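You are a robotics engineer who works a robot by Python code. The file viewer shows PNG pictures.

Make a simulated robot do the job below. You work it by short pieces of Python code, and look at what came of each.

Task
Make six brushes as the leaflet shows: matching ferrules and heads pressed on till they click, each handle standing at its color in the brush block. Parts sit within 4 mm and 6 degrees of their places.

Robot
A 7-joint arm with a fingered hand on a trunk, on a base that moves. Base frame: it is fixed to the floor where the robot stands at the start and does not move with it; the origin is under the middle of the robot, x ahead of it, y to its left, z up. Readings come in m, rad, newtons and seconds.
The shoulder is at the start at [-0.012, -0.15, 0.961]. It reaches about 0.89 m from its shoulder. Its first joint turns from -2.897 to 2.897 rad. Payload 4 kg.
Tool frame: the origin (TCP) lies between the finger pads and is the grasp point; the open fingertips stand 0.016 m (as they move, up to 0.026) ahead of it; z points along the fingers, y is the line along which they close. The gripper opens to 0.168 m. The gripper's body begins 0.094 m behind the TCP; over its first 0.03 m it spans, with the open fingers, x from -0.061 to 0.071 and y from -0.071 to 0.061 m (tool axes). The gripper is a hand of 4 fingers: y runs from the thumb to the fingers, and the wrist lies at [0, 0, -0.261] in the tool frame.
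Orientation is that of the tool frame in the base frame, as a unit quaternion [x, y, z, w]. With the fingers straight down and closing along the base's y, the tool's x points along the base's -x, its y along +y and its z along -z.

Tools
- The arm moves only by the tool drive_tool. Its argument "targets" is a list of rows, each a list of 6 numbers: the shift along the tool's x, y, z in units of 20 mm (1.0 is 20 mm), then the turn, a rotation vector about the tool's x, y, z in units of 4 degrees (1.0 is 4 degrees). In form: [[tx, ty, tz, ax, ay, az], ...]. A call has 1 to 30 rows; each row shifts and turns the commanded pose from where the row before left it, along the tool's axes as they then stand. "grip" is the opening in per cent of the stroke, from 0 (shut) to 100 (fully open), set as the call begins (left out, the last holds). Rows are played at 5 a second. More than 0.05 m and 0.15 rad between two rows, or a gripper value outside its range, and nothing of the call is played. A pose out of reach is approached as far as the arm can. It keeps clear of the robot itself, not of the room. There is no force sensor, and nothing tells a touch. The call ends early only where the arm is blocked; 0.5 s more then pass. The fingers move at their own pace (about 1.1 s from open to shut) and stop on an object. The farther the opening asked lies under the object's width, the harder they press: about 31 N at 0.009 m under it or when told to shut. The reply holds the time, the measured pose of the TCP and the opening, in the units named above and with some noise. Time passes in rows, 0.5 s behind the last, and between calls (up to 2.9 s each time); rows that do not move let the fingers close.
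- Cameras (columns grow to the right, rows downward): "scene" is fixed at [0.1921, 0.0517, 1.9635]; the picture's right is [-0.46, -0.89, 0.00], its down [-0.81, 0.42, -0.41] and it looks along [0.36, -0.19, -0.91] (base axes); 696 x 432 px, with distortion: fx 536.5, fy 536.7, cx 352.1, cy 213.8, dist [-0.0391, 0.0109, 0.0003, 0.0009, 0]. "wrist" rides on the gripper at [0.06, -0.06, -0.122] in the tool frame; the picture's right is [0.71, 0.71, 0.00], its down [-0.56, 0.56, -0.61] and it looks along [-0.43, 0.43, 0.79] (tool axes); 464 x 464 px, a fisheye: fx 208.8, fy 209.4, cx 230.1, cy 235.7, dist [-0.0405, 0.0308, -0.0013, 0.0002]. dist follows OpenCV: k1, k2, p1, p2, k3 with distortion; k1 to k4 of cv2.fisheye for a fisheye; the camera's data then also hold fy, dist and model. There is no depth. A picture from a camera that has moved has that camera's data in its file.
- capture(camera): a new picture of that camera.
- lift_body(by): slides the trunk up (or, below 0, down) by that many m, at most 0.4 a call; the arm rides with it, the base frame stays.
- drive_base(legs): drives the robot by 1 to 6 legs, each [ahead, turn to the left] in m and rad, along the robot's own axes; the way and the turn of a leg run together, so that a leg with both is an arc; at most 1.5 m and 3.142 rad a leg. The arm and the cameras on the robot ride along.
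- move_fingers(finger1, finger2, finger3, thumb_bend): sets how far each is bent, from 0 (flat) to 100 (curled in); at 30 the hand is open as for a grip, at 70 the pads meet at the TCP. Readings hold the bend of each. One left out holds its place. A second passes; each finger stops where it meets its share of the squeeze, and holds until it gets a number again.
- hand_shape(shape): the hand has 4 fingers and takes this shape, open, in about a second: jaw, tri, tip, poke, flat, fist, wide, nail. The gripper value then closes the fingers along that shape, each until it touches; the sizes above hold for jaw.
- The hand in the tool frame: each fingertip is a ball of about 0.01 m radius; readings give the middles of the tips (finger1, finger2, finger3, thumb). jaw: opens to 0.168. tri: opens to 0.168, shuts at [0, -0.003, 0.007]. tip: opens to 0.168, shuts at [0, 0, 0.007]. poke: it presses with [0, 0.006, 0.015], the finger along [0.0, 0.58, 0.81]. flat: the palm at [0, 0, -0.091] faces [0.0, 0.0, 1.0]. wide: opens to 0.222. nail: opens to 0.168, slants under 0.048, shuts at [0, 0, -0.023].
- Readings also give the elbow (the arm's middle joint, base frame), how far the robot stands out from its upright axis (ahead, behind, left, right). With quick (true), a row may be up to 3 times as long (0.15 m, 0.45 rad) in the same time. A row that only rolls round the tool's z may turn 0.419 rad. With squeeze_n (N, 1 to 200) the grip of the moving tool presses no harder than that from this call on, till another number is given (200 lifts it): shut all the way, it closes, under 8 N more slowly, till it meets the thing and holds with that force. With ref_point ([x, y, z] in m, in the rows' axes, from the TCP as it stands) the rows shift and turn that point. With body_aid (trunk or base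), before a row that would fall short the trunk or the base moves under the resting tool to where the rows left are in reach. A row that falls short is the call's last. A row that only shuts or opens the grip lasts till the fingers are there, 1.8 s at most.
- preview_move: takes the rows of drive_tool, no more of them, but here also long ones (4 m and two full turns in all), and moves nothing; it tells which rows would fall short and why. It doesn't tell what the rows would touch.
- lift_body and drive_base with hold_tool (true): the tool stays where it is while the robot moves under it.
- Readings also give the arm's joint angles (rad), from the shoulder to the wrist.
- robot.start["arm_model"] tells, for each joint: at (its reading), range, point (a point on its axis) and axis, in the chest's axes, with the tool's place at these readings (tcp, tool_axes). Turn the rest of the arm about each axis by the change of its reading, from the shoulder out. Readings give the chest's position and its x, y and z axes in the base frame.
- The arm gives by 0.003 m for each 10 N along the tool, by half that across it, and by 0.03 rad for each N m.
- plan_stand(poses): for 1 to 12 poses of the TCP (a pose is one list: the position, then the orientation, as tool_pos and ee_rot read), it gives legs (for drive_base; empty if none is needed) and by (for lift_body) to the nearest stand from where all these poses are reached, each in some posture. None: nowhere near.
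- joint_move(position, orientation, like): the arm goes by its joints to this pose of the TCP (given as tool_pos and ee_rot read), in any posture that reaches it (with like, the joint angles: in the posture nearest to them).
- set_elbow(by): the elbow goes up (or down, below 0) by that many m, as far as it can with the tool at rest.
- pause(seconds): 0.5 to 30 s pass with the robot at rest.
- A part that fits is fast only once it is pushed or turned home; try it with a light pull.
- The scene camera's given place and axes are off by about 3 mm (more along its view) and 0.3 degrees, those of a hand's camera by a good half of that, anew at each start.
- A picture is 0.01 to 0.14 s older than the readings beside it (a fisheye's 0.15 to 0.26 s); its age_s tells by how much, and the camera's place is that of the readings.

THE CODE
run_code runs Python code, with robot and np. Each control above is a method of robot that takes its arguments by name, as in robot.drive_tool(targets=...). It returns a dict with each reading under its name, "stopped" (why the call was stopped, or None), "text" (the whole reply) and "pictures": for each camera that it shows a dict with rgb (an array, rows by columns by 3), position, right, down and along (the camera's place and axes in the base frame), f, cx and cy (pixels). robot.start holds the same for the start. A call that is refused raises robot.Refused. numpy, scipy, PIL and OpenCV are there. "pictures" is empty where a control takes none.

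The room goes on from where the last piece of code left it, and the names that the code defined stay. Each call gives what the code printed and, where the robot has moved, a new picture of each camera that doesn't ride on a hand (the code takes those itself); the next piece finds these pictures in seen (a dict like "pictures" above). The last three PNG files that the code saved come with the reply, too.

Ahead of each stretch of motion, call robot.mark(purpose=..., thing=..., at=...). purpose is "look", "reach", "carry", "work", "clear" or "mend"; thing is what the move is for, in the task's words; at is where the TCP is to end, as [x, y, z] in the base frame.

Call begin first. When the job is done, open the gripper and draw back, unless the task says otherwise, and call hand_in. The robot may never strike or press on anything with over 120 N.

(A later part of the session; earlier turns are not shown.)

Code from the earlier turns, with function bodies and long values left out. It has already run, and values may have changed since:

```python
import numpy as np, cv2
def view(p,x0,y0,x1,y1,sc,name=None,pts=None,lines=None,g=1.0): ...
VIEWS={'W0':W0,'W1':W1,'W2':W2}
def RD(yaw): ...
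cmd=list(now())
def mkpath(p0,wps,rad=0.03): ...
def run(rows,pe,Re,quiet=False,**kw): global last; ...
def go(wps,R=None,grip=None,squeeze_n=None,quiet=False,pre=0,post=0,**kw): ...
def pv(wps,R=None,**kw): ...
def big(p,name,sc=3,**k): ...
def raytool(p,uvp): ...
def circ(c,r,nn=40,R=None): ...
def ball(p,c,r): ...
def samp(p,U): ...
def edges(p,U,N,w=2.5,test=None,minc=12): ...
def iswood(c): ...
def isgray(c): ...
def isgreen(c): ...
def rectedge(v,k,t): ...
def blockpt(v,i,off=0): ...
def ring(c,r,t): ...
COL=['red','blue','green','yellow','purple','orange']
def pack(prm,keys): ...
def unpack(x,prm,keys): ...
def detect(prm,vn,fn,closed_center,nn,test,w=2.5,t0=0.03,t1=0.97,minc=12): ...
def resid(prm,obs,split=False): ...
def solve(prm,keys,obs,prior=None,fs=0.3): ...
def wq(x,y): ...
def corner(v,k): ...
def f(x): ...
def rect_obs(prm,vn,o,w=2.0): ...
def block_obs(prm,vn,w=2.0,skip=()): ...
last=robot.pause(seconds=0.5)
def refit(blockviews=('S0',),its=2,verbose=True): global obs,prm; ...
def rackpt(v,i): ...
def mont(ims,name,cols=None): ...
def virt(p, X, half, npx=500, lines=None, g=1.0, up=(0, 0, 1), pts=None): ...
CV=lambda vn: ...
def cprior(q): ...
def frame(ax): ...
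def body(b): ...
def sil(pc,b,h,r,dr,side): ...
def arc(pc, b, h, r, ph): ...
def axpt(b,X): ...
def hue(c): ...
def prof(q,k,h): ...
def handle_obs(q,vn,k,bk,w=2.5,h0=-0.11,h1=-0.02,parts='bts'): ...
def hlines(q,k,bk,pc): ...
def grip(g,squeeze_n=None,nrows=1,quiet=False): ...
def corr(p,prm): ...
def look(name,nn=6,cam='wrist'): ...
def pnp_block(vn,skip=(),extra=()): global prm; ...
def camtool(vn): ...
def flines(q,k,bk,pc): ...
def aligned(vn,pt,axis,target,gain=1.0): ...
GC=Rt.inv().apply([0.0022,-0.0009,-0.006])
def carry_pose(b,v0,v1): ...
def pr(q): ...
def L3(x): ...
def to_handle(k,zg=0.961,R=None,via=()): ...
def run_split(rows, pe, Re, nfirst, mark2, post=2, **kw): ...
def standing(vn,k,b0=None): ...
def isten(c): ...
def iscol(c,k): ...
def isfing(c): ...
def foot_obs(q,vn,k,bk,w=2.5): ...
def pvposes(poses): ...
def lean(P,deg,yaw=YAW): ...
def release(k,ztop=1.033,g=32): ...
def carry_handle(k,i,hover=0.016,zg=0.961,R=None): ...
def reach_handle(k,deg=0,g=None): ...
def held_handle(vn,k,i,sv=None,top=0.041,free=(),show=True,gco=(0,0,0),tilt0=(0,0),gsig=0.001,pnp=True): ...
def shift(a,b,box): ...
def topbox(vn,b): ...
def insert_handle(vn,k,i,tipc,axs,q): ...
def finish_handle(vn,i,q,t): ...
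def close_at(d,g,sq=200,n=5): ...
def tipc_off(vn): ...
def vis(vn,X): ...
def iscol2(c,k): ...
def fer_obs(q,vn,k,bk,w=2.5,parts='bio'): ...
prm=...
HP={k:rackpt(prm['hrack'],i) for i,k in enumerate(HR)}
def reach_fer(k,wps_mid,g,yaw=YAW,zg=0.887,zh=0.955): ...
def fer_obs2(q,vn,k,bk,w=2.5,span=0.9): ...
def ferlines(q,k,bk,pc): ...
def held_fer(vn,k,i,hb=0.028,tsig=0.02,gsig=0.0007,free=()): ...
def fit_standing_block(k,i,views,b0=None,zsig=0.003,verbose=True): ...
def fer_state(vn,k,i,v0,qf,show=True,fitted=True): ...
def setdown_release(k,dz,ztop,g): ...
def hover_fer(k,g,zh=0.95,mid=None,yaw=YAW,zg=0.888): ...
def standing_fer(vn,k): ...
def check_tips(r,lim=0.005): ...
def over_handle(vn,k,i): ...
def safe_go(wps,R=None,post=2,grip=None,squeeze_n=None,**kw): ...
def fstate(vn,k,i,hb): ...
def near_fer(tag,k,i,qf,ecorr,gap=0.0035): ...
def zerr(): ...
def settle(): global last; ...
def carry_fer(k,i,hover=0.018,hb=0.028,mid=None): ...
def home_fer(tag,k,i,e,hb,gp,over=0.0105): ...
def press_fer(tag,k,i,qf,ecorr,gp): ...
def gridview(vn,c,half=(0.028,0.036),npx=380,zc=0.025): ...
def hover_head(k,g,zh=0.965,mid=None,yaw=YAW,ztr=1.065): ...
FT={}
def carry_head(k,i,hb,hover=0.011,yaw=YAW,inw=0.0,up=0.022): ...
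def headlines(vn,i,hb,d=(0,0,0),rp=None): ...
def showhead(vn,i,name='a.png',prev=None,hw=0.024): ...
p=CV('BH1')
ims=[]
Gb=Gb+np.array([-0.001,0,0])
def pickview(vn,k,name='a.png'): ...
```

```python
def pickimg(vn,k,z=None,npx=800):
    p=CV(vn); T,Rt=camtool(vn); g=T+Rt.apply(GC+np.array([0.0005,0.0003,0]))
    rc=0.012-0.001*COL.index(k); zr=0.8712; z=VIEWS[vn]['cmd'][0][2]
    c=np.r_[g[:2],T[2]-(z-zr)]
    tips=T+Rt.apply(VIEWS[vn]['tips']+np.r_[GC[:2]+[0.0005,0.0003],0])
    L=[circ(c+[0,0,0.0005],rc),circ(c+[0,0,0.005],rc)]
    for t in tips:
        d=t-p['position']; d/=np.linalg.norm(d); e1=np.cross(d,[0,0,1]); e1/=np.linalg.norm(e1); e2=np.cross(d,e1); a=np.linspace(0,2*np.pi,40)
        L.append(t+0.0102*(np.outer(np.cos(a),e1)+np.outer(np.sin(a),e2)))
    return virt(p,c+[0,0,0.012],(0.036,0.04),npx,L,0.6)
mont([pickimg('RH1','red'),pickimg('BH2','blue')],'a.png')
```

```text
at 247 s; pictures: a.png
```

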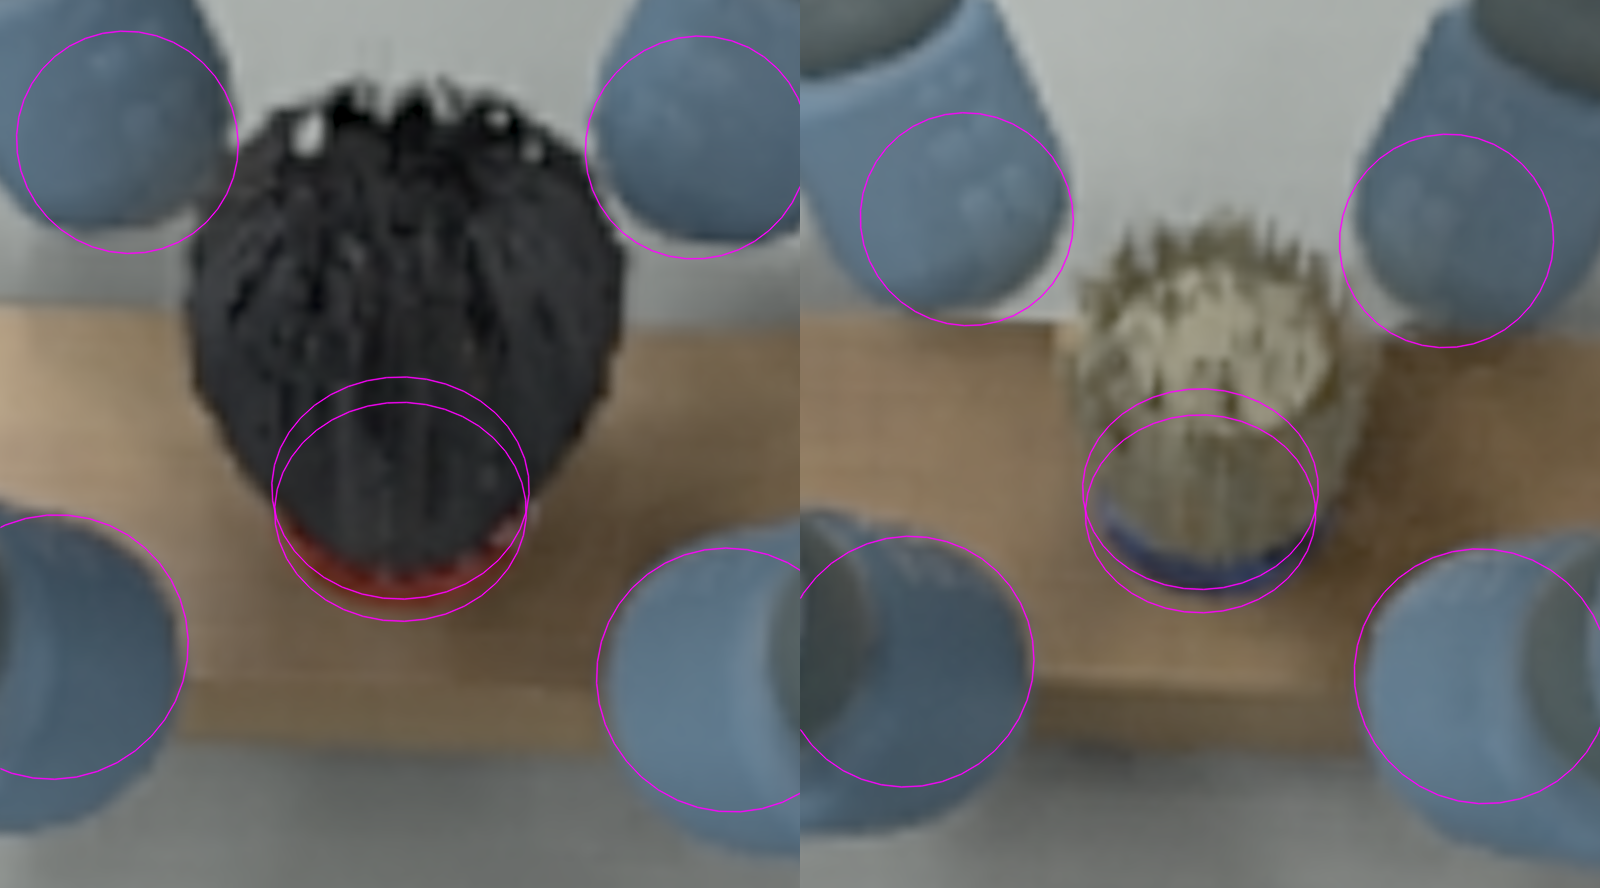

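```python
FAR=np.array([0.956,-0.292,0]); RIGHT=np.array([-0.292,-0.956,0])
r=close_at(0.0013*RIGHT+0.0007*FAR,10,n=4); check_tips(r)
look('BH3',6); mont([pickimg('BH2','blue'),pickimg('BH3','blue')],'a.png')
```

```text
n 4 t 248.1 stop None pos [ 0.4118 -0.3727  0.8926] err mm [-0.4 -0.1  0.4] rot err [ 0.06 -0.01 -0.08] read-cam [ 1.3 -0.  -0.2] w 0.0242
   q [1.15, -1.096, 0.087, 2.429, 0.0, 0.625, -0.808] chest z 1.1065 tips [[17.9, -0.4, 5.5], [-0.3, 19.2, 5.5], [-19.1, -0.7, 5.9], [-0.5, -19.2, 4.5]]
bend [66.0, 66.0, 66.0, 64.0]
at 248 s; pictures: scene, a.png
```

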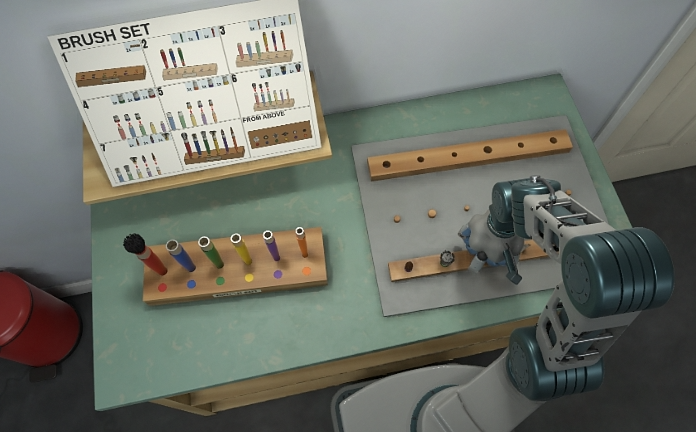

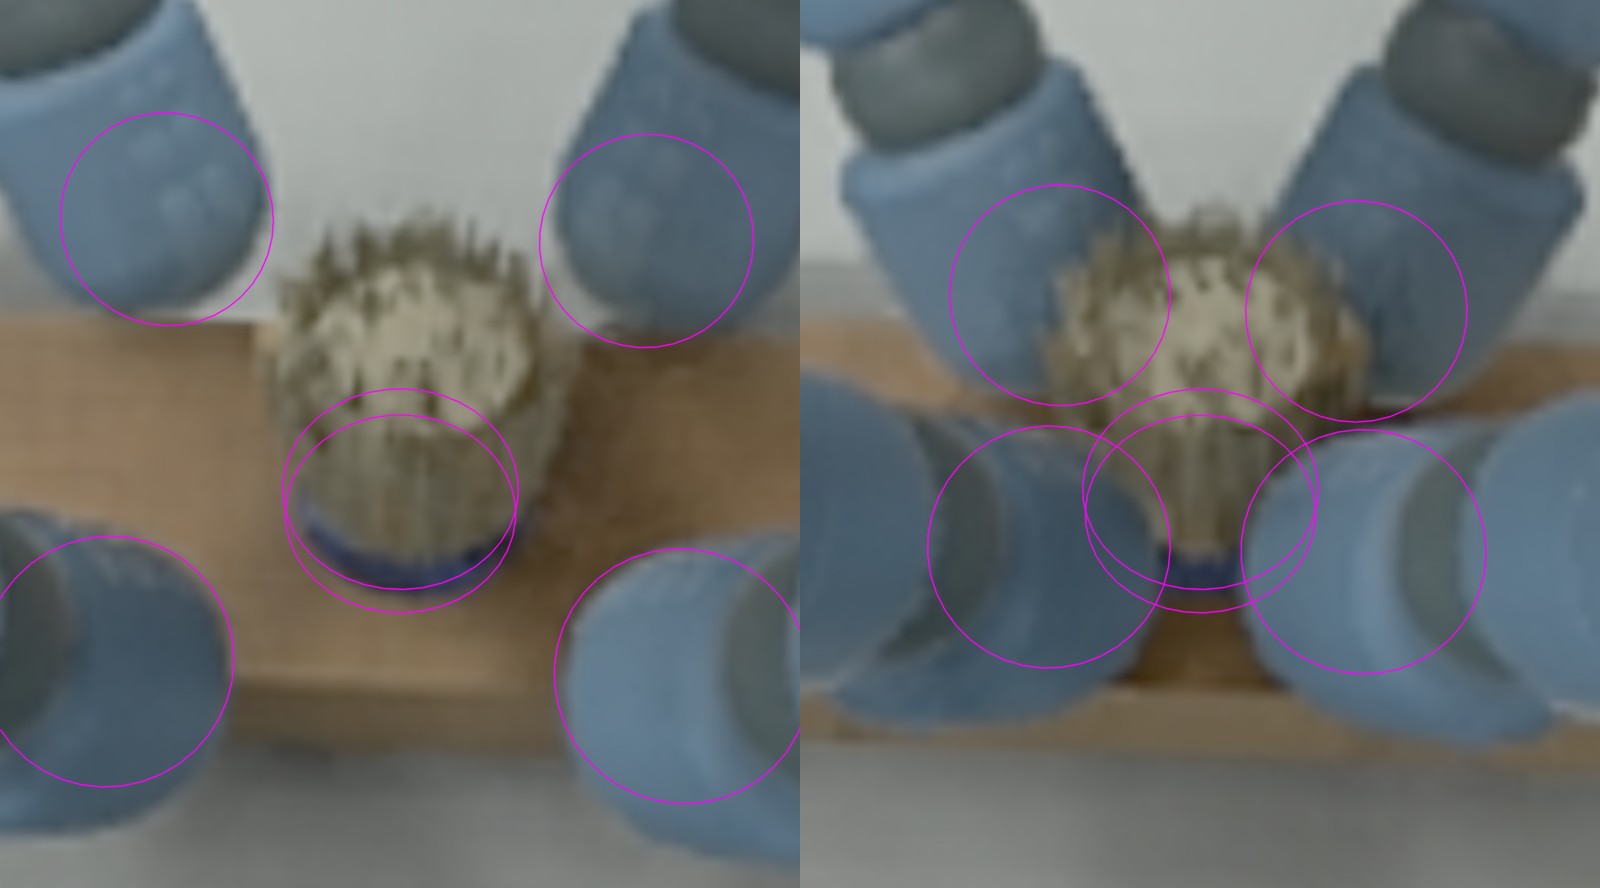

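```python
carry_head('blue',1,0.029,hover=0.008)
look('BH4',6); pnp_block('BH4',skip=tuple(range(6))); showhead('BH4',1,prev=None); big(CV('BH4'),'b.png',2)
print(headlines('BH4',1,0.029)[0]-FT['blue'][:3])
```

```text
n 21 t 252.8 stop None pos [0.6637 0.1879 1.0604] err mm [ 0.2 -1.5 -0.8] rot err [ 0.08  0.03 -0.14] read-cam [ 1.3 -0.9 -0.3] w 0.0242
   q [-0.4, -0.56, 0.574, 1.072, 0.01, 1.496, 0.195] chest z 1.1065 tips [[18.3, 0.1, 5.2], [-0.3, 19.2, 5.5], [-19.1, -0.7, 5.9], [1.1, -18.3, 5.4]]
pnp BH4 dt mm [-0.37  2.25 -0.28] dr deg [-0.2  -0.19 -0.07] n 9 mad 0.106
true tcp [0.6636 0.19   1.0603] cmd [0.6635 0.1894 1.0612]
[-0.0003 -0.0008  0.0409]
at 253 s; pictures: scene, a.png, b.png
```

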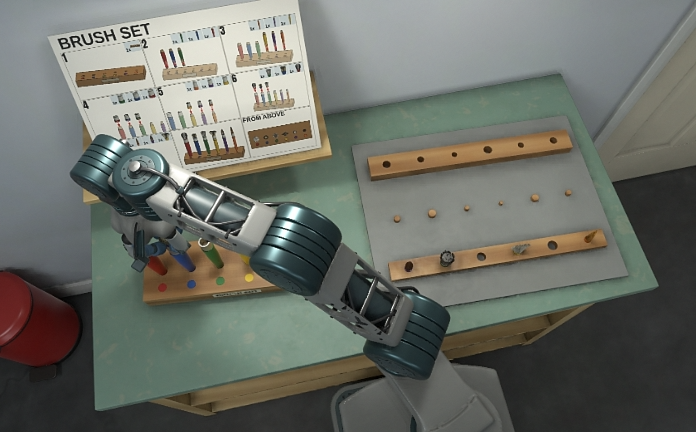

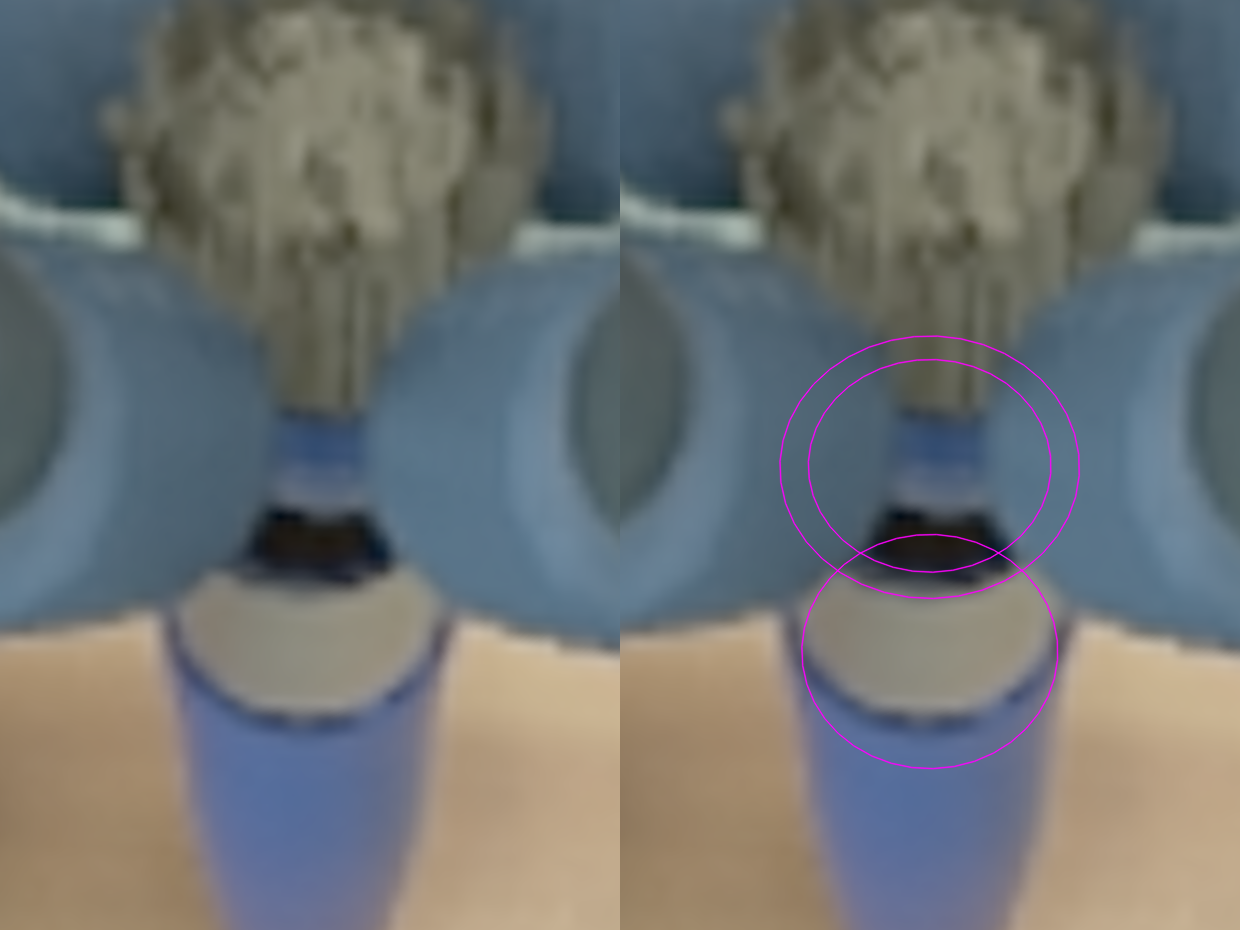

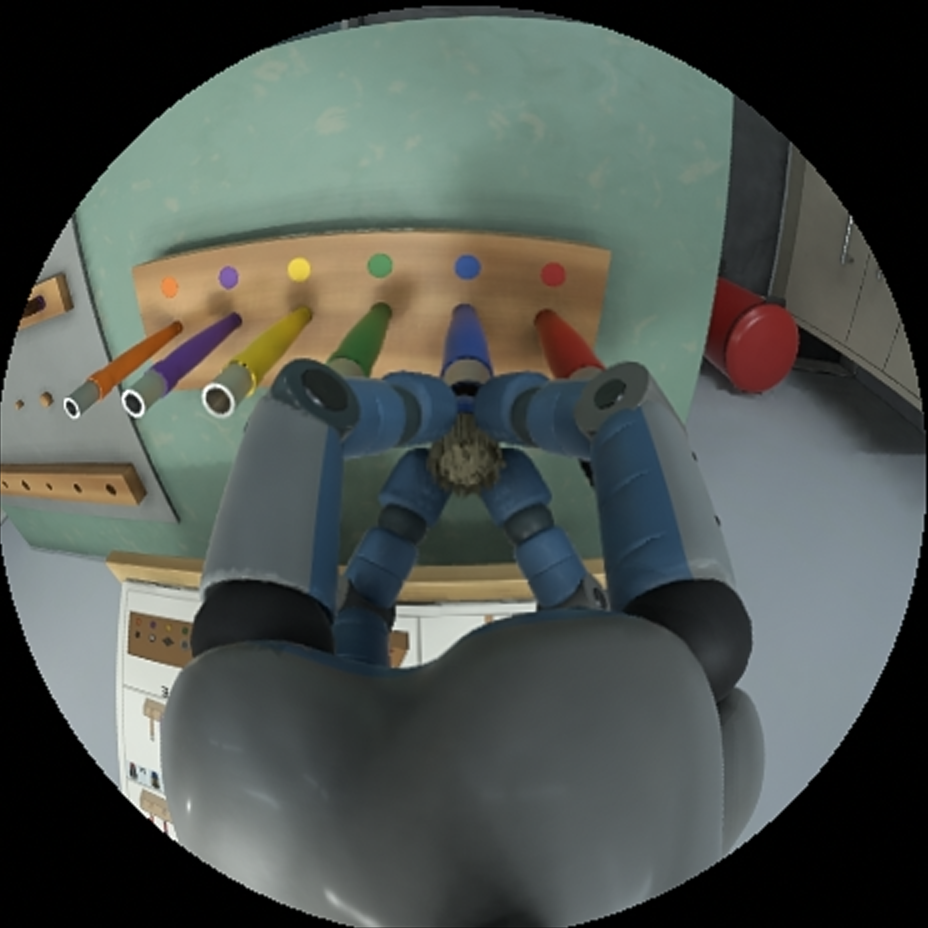

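```python
def enter(k,d,dz):
    G=cmd[0]+np.r_[d[:2],-dz]
    robot.mark(purpose='carry',thing=k+' head',at=L3(G))
    go([cmd[0]+np.r_[d[:2],-0.004],G],v=0.025,v0=0.015,v1=0.01,acc=0.2,rad=0.002); settle(); print('zerr',zerr())
enter('blue',np.array([0.0003,0.0008,0])+0.0004*FAR,0.0125)
look('BH5',6); pnp_block('BH5',skip=tuple(range(6))); showhead('BH5',1,prev='BH4')
```

```text
n 3 t 254.5 stop None pos [0.6641 0.1902 1.0497] err mm [-0.1  0.2  1. ] rot err [-0.1  -0.06  0.05] read-cam [ 1.2 -0.4 -0. ] w 0.0246
   q [-0.393, -0.571, 0.585, 1.094, 0.009, 1.463, 0.199] chest z 1.1065 tips [[18.3, 0.1, 5.2], [-0.3, 19.2, 5.5], [-19.1, -0.7, 5.9], [1.1, -18.3, 5.4]]
zerr 0.0010116285203067843
pnp BH5 dt mm [-0.87  2.04 -0.6 ] dr deg [-0.1  -0.31 -0.09] n 9 mad 0.153
true tcp [0.6638 0.1918 1.0495] cmd [0.6642 0.1901 1.0487]
at 255 s; pictures: scene, a.png
```

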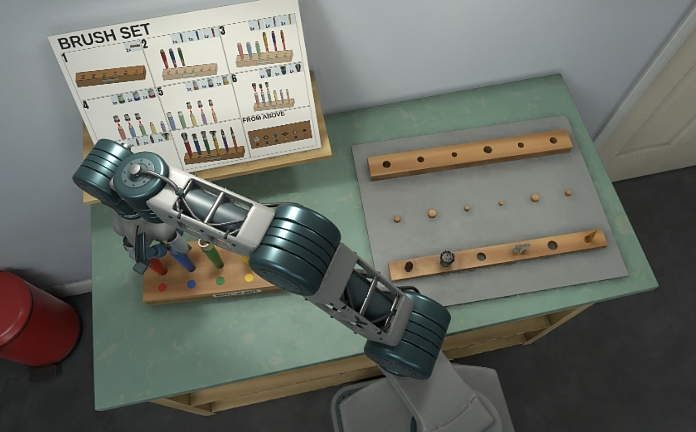

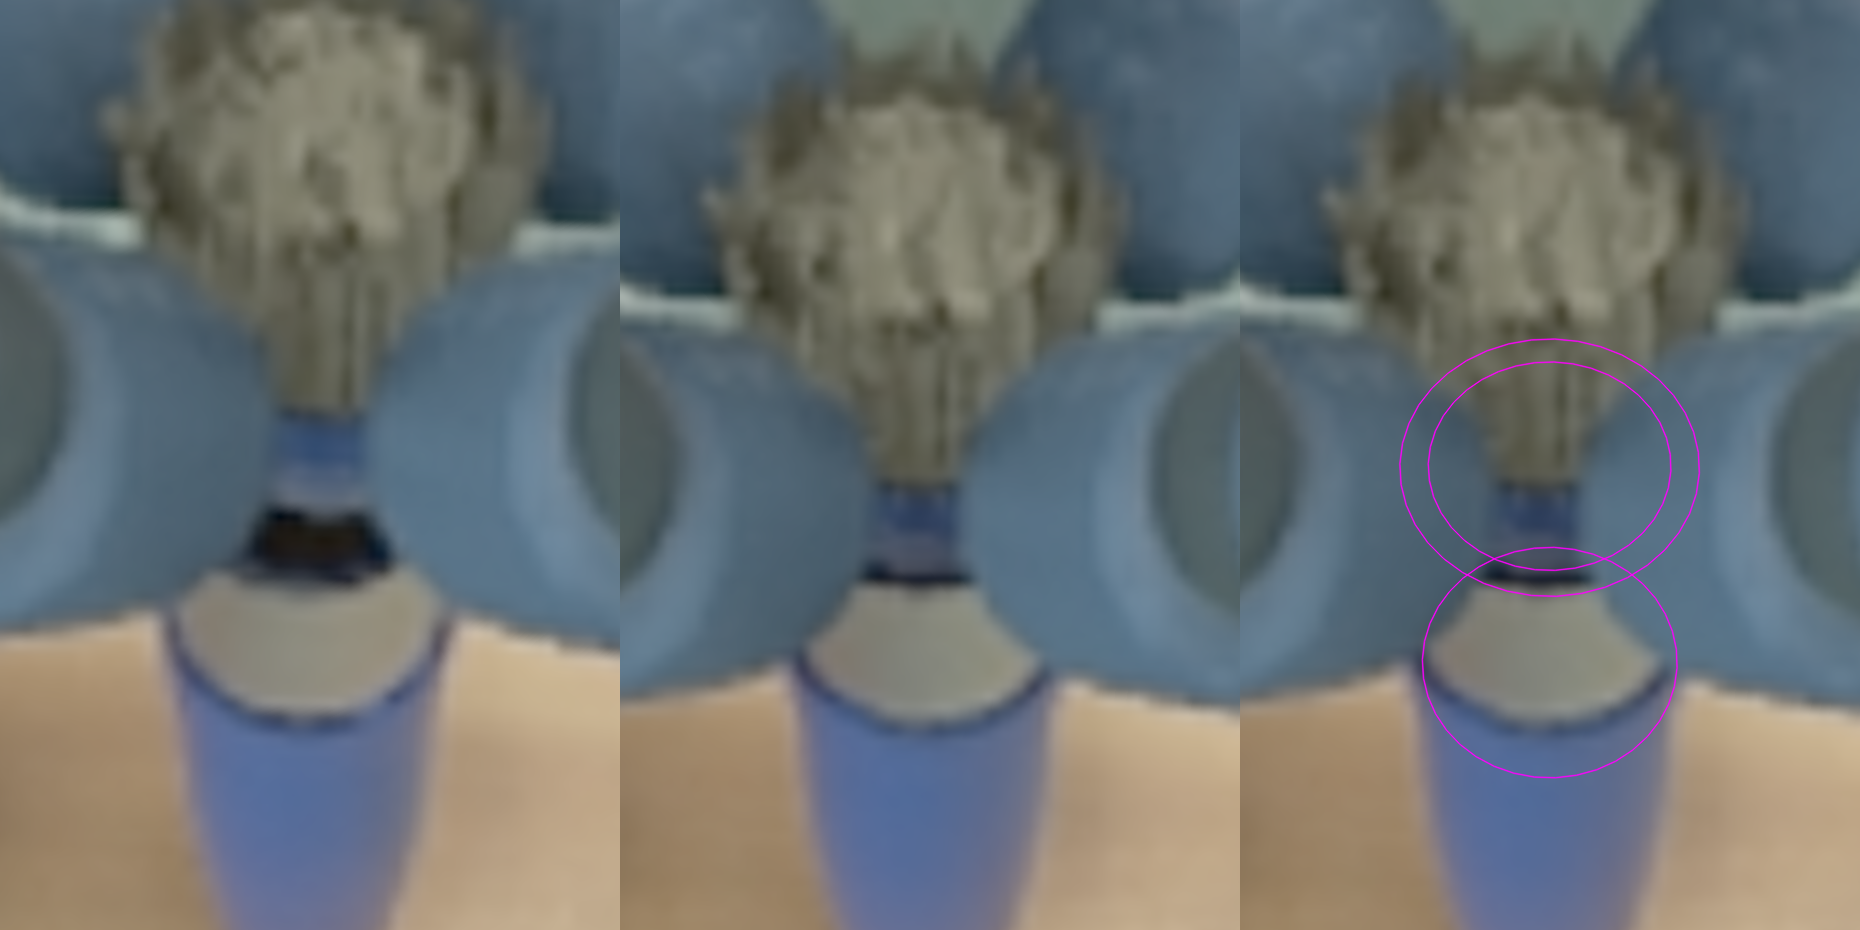

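```python
def press(k,d,dz,g):
    G=cmd[0]+np.r_[d[:2],-dz]
    robot.mark(purpose='work',thing=k+' head',at=L3(G))
    r=go([G],v=0.025,v0=0.012,v1=0.01,acc=0.2,grip=g,post=1); print('zerr',zerr())
press('blue',0.0006*RIGHT,0.0165,7)
look('BH6',6); pnp_block('BH6',skip=tuple(range(6))); showhead('BH6',1,prev='BH5')
```

```text
n 5 t 256.5 stop None pos [0.6646 0.1885 1.0414] err mm [ 0.6 -1.   9.2] rot err [ 0.29 -0.38 -0.07] read-cam [ 1.2 -0.3  0.8] w 0.0244
   q [-0.38, -0.588, 0.583, 1.129, 0.012, 1.421, 0.201] chest z 1.1065 tips [[18.3, 0.1, 5.2], [0.3, 19.0, 5.1], [-19.5, 0.1, 5.1], [1.1, -18.3, 5.4]]
zerr 0.009611465216150306
pnp BH6 dt mm [-1.96  2.99 -1.39] dr deg [-0.2  -0.45  0.04] n 9 mad 0.139
true tcp [0.6636 0.1911 1.0408] cmd [0.664  0.1895 1.0322]
at 257 s; pictures: scene, a.png
```

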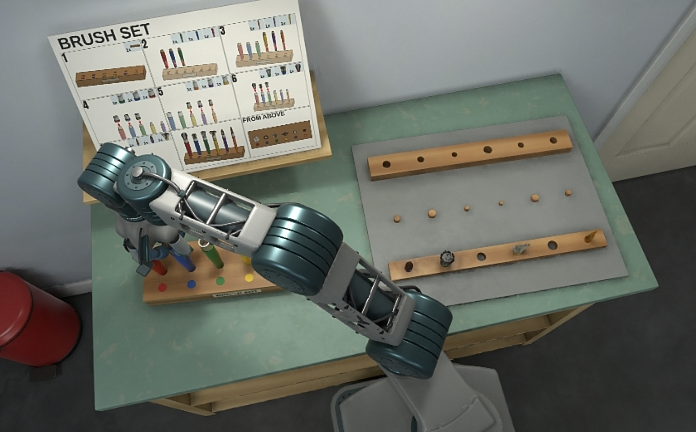

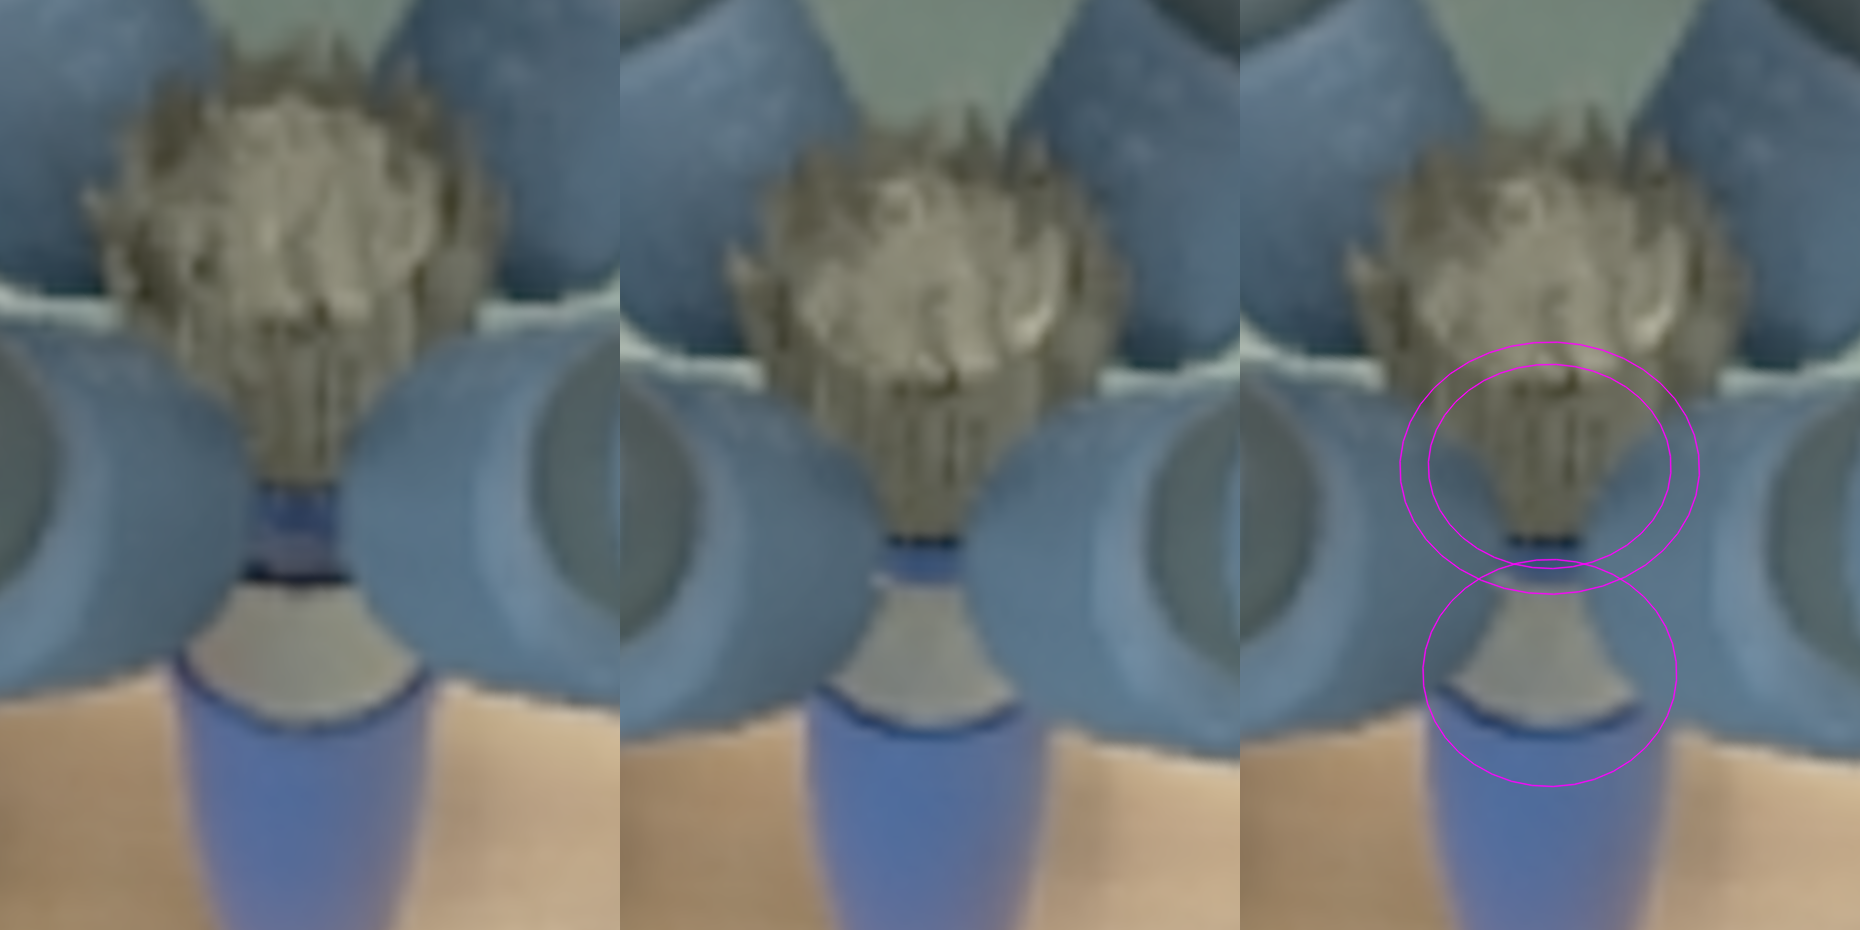

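```python
def pull(k,z,vn,prev):
    G=np.r_[cmd[0][:2],z]
    robot.mark(purpose='work',thing=k+' head',at=L3(G))
    go([G],v=0.04,v0=0.02,v1=0.015,acc=0.2); settle(); print('zerr',zerr())
    look(vn,6); pnp_block(vn,skip=tuple(range(6))); showhead(vn,COL.index(k),prev=prev)
    mont([view(VIEWS[v],200,140,270,240,8,g=0.6) for v in [prev,vn]],'b.png')
pull('blue',1.049,'BH7','BH6')
```

```text
n 3 t 257.7 stop None pos [0.665  0.1886 1.0486] err mm [ 1.  -0.9 -0.4] rot err [ 0.04  0.02 -0.07] read-cam [ 1.8 -0.2 -0.1] w 0.0241
   q [-0.393, -0.569, 0.581, 1.101, 0.009, 1.457, 0.199] chest z 1.1059 tips [[18.3, 0.1, 5.2], [0.3, 19.0, 5.1], [-19.5, 0.1, 5.1], [1.1, -18.3, 5.4]]
zerr -0.0004707040754032832
pnp BH7 dt mm [ 0.08  2.52 -0.15] dr deg [-0.12 -0.03 -0.03] n 9 mad 0.132
true tcp [0.665  0.1909 1.0484] cmd [0.664  0.1895 1.049 ]
at 258 s; pictures: scene, a.png, b.png
```

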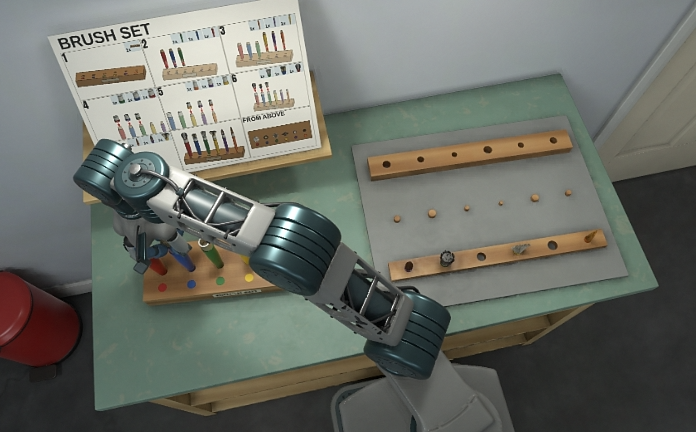

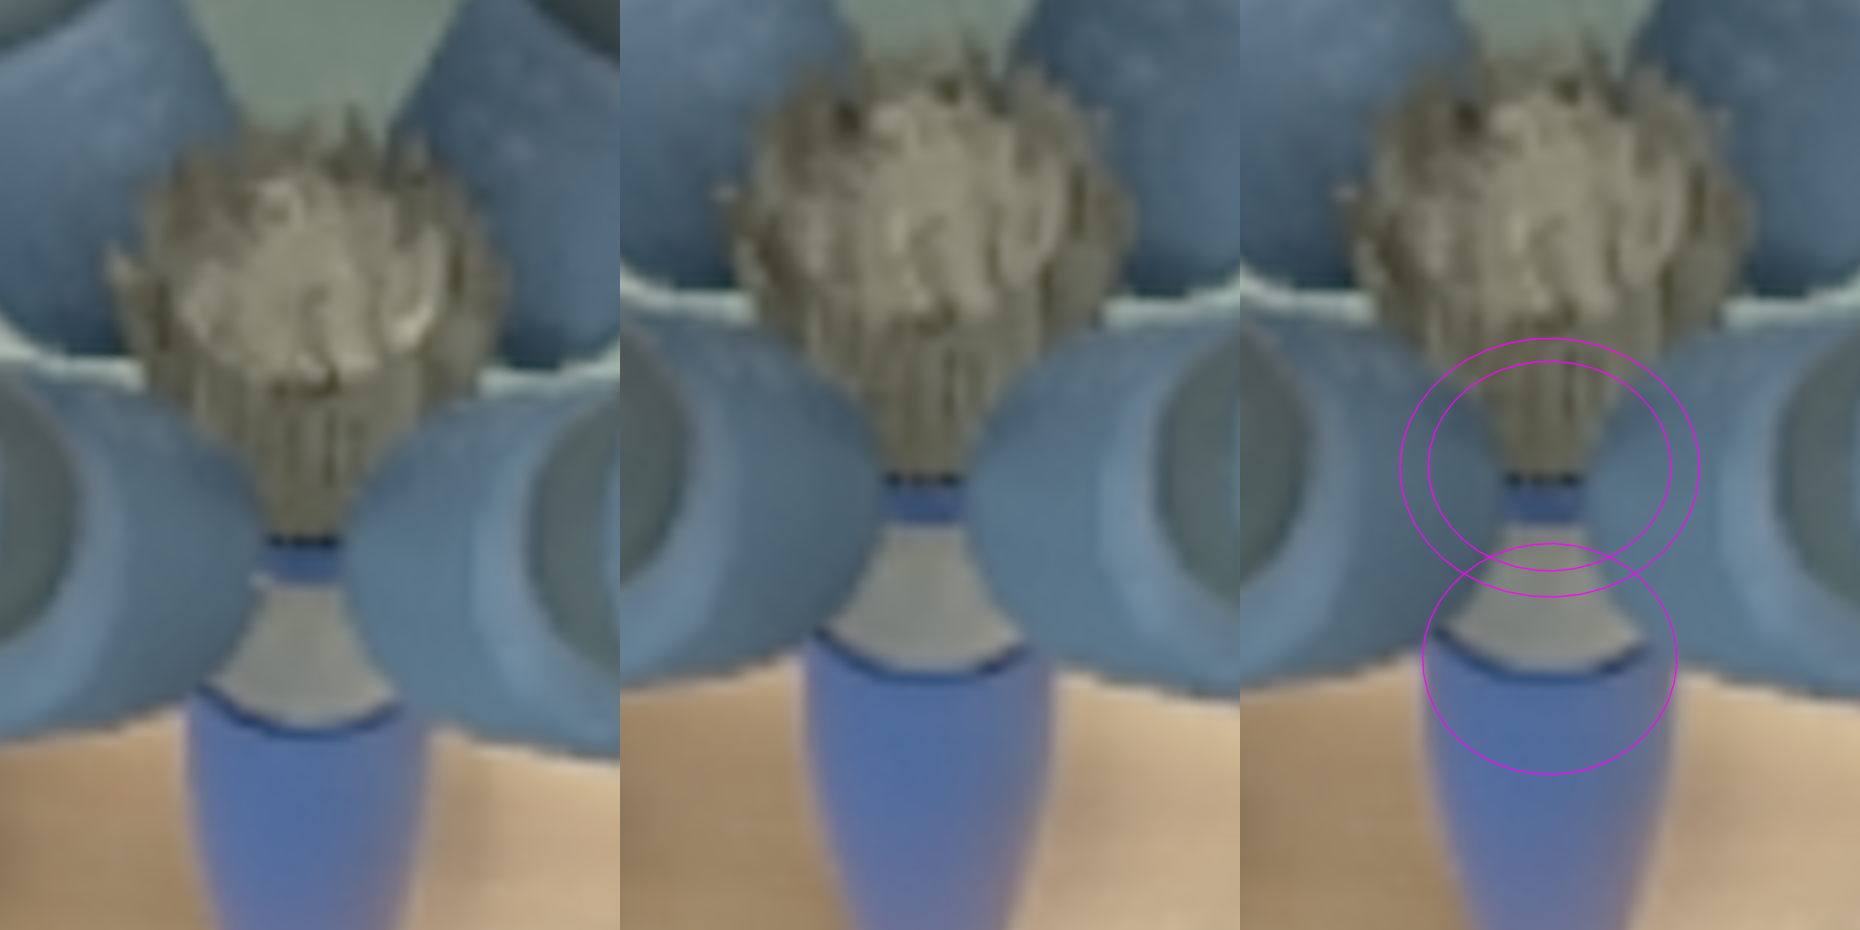

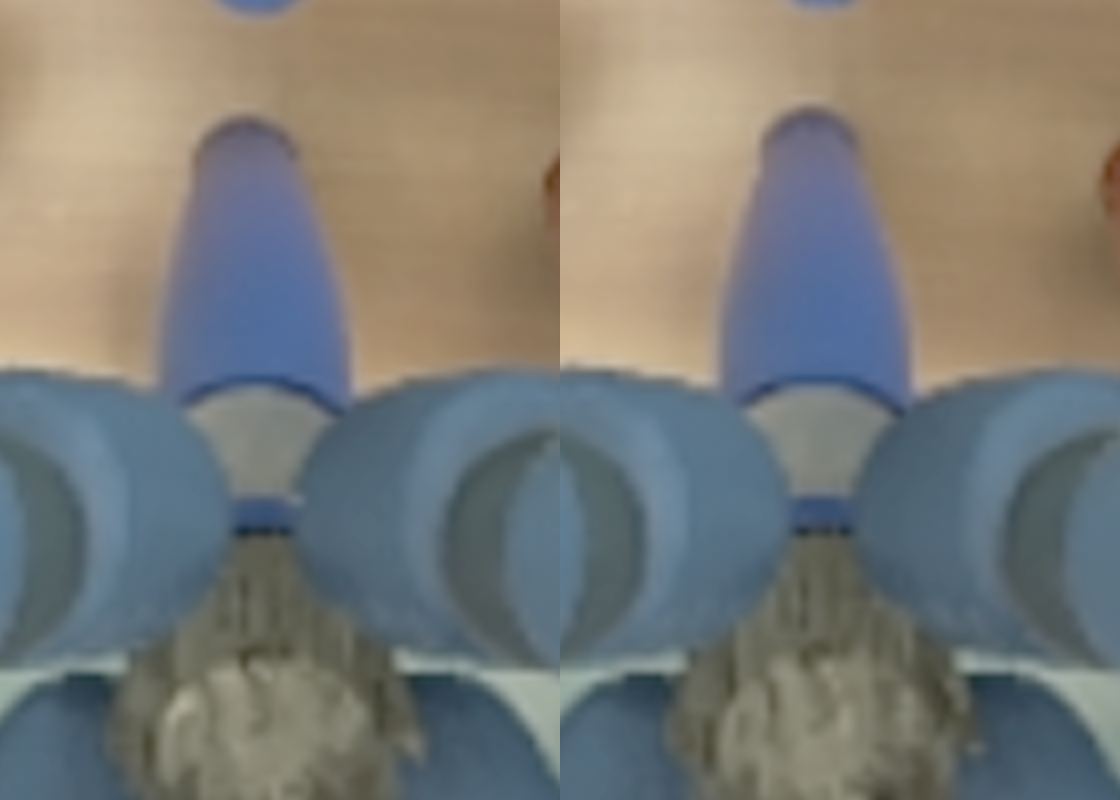

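```python
setdown_release('blue head',0.008,1.075,28)
Gg=hover_head('green',29,ztr=1.075,zh=0.955)
```

```text
n 16 t 263.8 stop None pos [ 0.4389 -0.2959  0.9545] err mm [ 1.3 -1.4 -0.5] rot err [ 0.11 -0.03 -0.02] read-cam [ 1.2  1.5 -0.4] w 0.0486
   q [1.063, -1.307, -0.091, 2.354, -0.002, 0.878, -0.511] chest z 1.1061 tips [[34.6, -0.9, 7.4], [-0.4, 34.0, 7.9], [-34.2, -0.2, 7.5], [-0.1, -32.9, 6.1]]
at 264 s; pictures: scene
```

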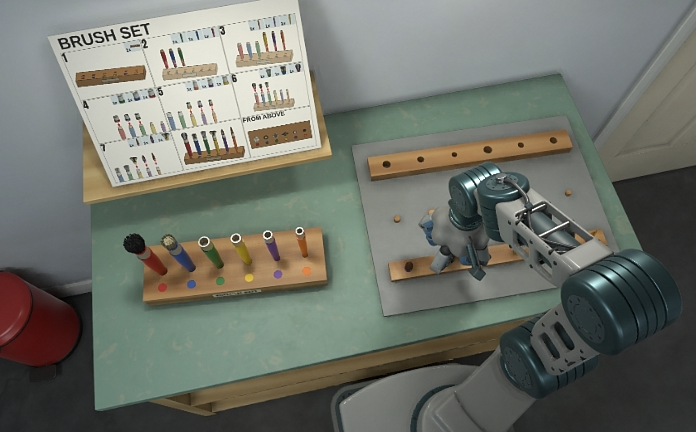

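```python
assert abs(last['joint angles'][4])<0.1
Gg=Gg+np.array([-0.0005,-0.001,0])
safe_go([Gg],v=0.08,v0=0.04,v1=0.015,acc=0.25,post=0); settle()
look('GH2',6); p=CV('GH2'); im=pickimg('GH2','green')
T,Rt=camtool('GH2'); print(T,cmd[0],last['tool_pos'])
mont([im,pickimg('BH3','blue')],'a.png')
```

```text
n 5 t 265.2 stop None pos [ 0.4367 -0.2947  0.8917] err mm [-0.4  0.8 -1.5] rot err [ 0.02  0.15 -0.11] read-cam [2.2 0.1 2.6] w 0.0486
   q [1.119, -1.374, 0.106, 2.396, 0.0, 0.637, -0.501] chest z 1.1061 tips [[34.6, -0.9, 7.4], [-0.4, 34.0, 7.9], [-34.2, -0.2, 7.5], [-0.1, -32.9, 6.1]]
[ 0.4373 -0.2951  0.894 ] [ 0.4371 -0.2955  0.8932] [0.4388, -0.295, 0.8934]
at 266 s; pictures: scene, a.png
```

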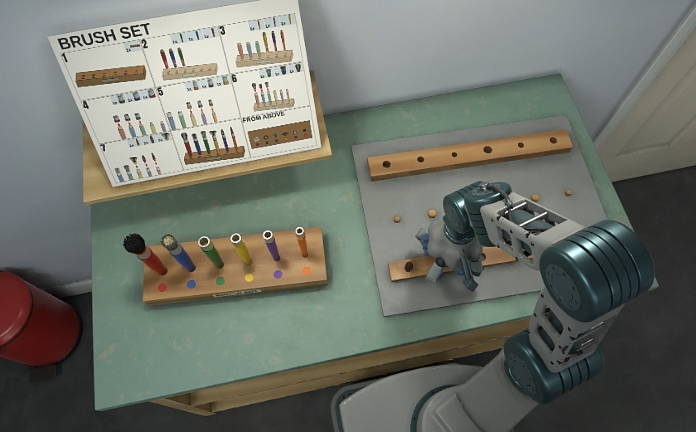

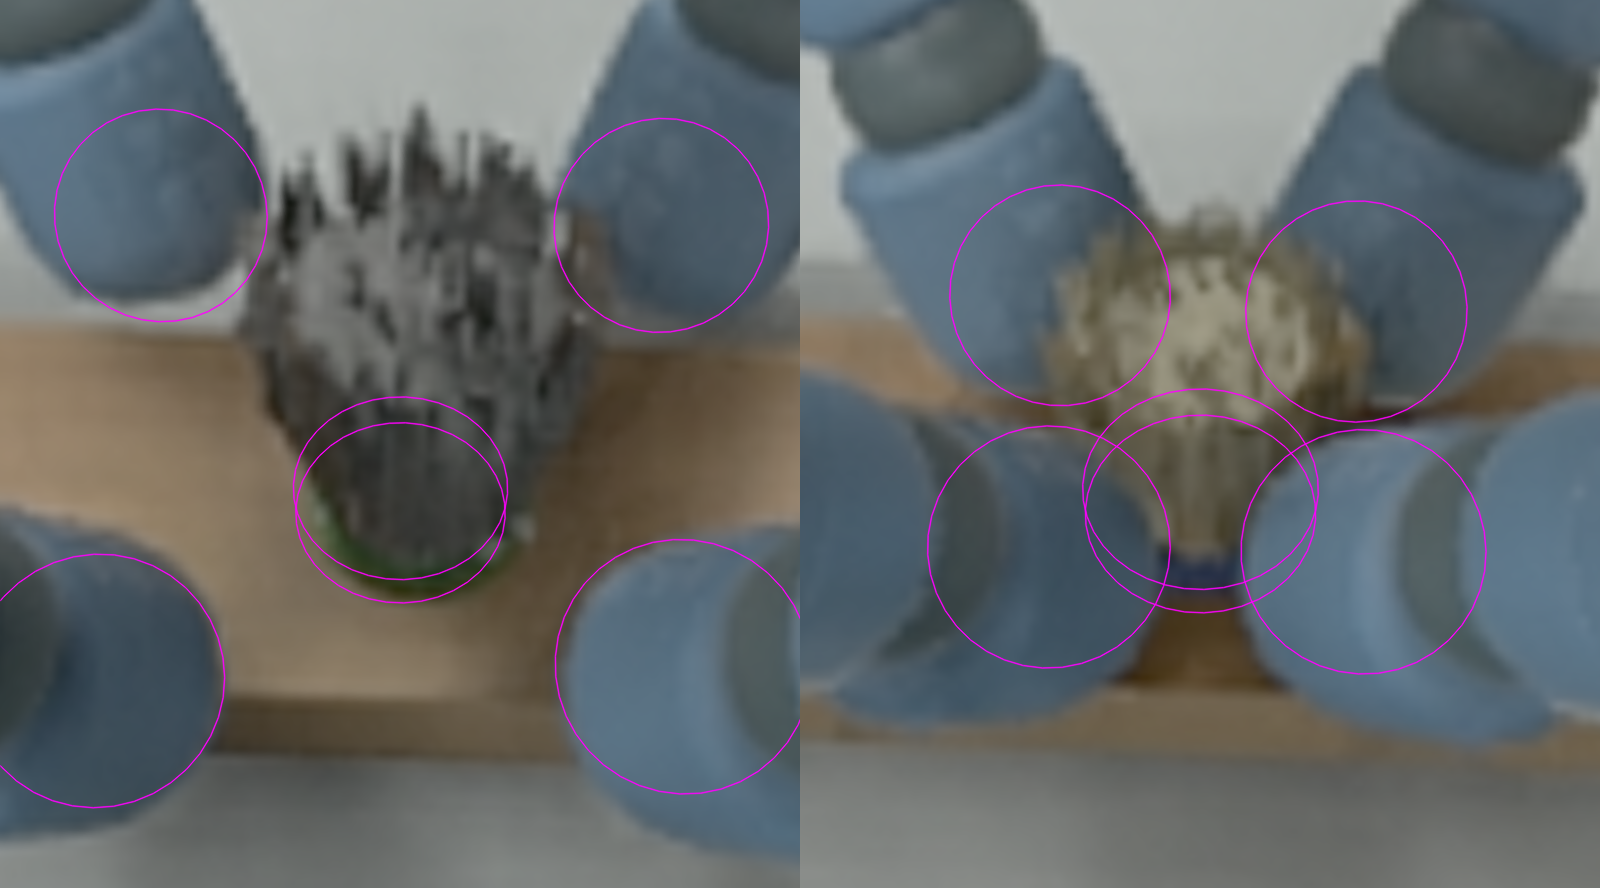

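```python
r=close_at(0.0015*RIGHT-0.0003*FAR,9,n=4); check_tips(r)
look('GH3',6); mont([pickimg('GH2','green'),pickimg('GH3','green')],'a.png')
```

```text
n 4 t 267.0 stop None pos [ 0.4369 -0.2968  0.8936] err mm [0.6 0.1 0.4] rot err [-0.01 -0.   -0.03] read-cam [ 0.9  0.1 -1.3] w 0.0274
   q [1.122, -1.37, 0.105, 2.398, 0.0, 0.635, -0.508] chest z 1.1061 tips [[18.1, 0.5, 5.3], [0.3, 18.0, 4.4], [-17.7, -0.2, 4.9], [0.0, -17.8, 4.4]]
bend [67.0, 67.0, 67.0, 64.0]
at 267 s; pictures: scene, a.png
```

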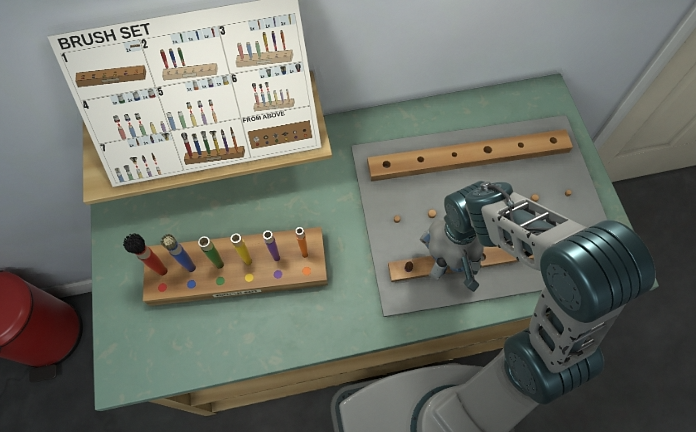

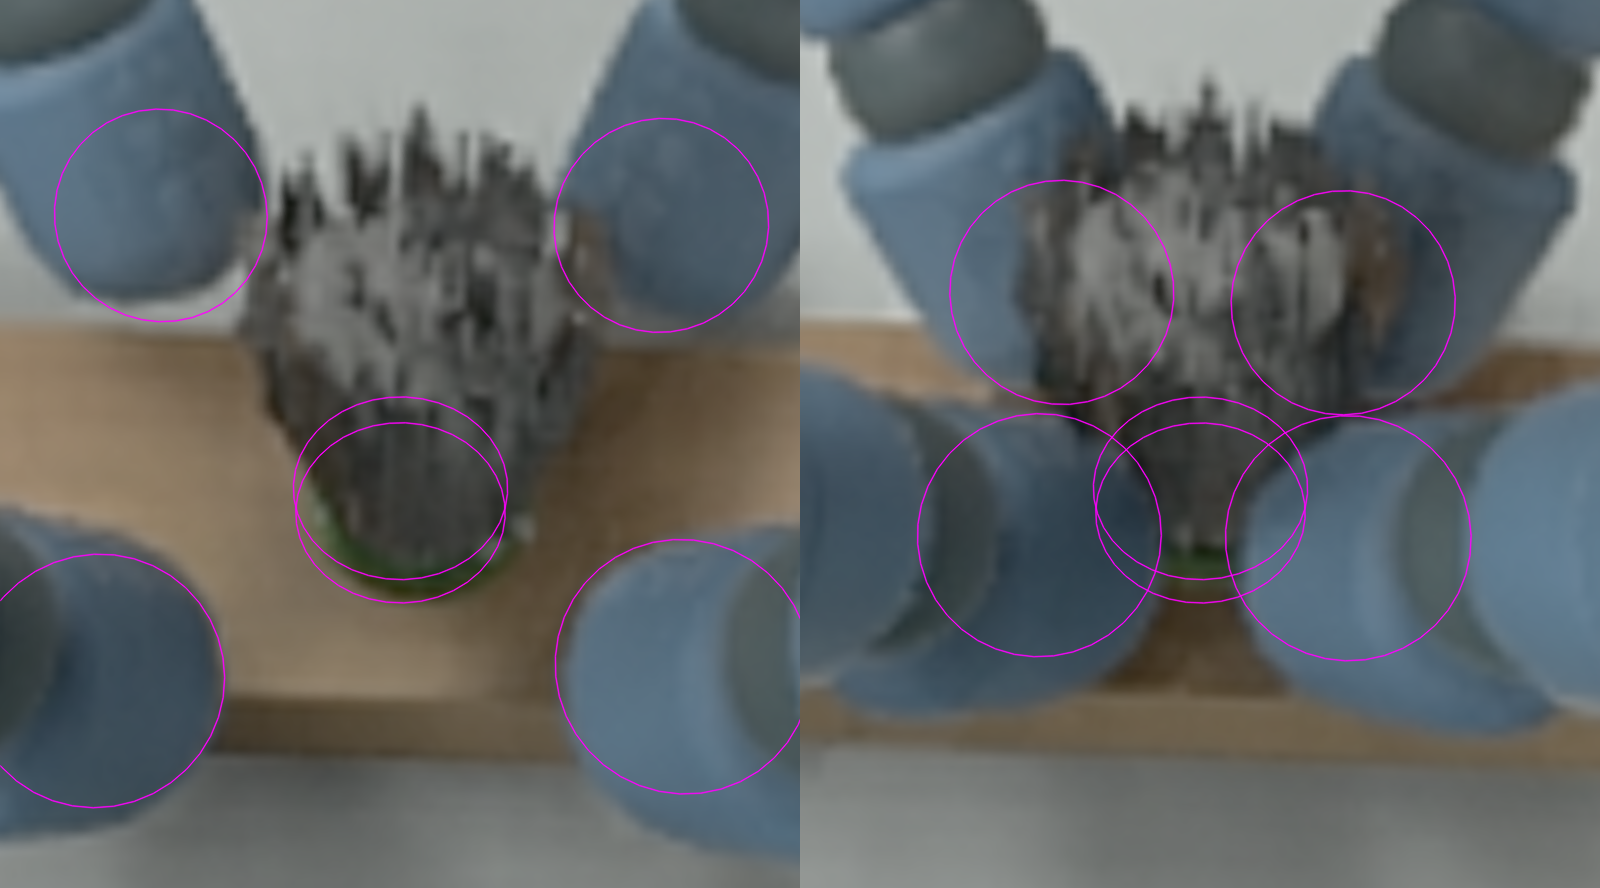

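```python
carry_head('green',2,0.029,hover=0.008)
look('GH4',6); pnp_block('GH4',skip=tuple(range(6))); showhead('GH4',2,prev=None)
d=headlines('GH4',2,0.029)[0]-FT['green'][:3]; print(d,'right',d@RIGHT,'far',d@FAR)
mont([view(VIEWS[v],200,165,270,265,8,g=0.6) for v in ['GH3','GH4']],'b.png')
```

```text
n 18 t 271.1 stop None pos [0.644  0.1316 1.0612] err mm [ 1.3 -1.4  0. ] rot err [ 0.01 -0.02 -0.13] read-cam [ 1.2 -0.4 -0.4] w 0.0274
   q [0.026, -1.031, 0.567, 1.082, 0.014, 1.494, 0.236] chest z 1.1062 tips [[17.8, 0.1, 3.6], [0.3, 18.0, 4.4], [-17.7, -0.2, 4.9], [0.0, -17.8, 4.4]]
pnp GH4 dt mm [-1.07  2.6  -0.24] dr deg [-0.21 -0.15  0.04] n 8 mad 0.153
true tcp [0.6433 0.134  1.0614] cmd [0.6428 0.1331 1.0612]
[ 0.0002 -0.0007  0.042 ] right 0.0006494629848566993 far 0.00043652909792504845
at 272 s; pictures: scene, a.png, b.png
```

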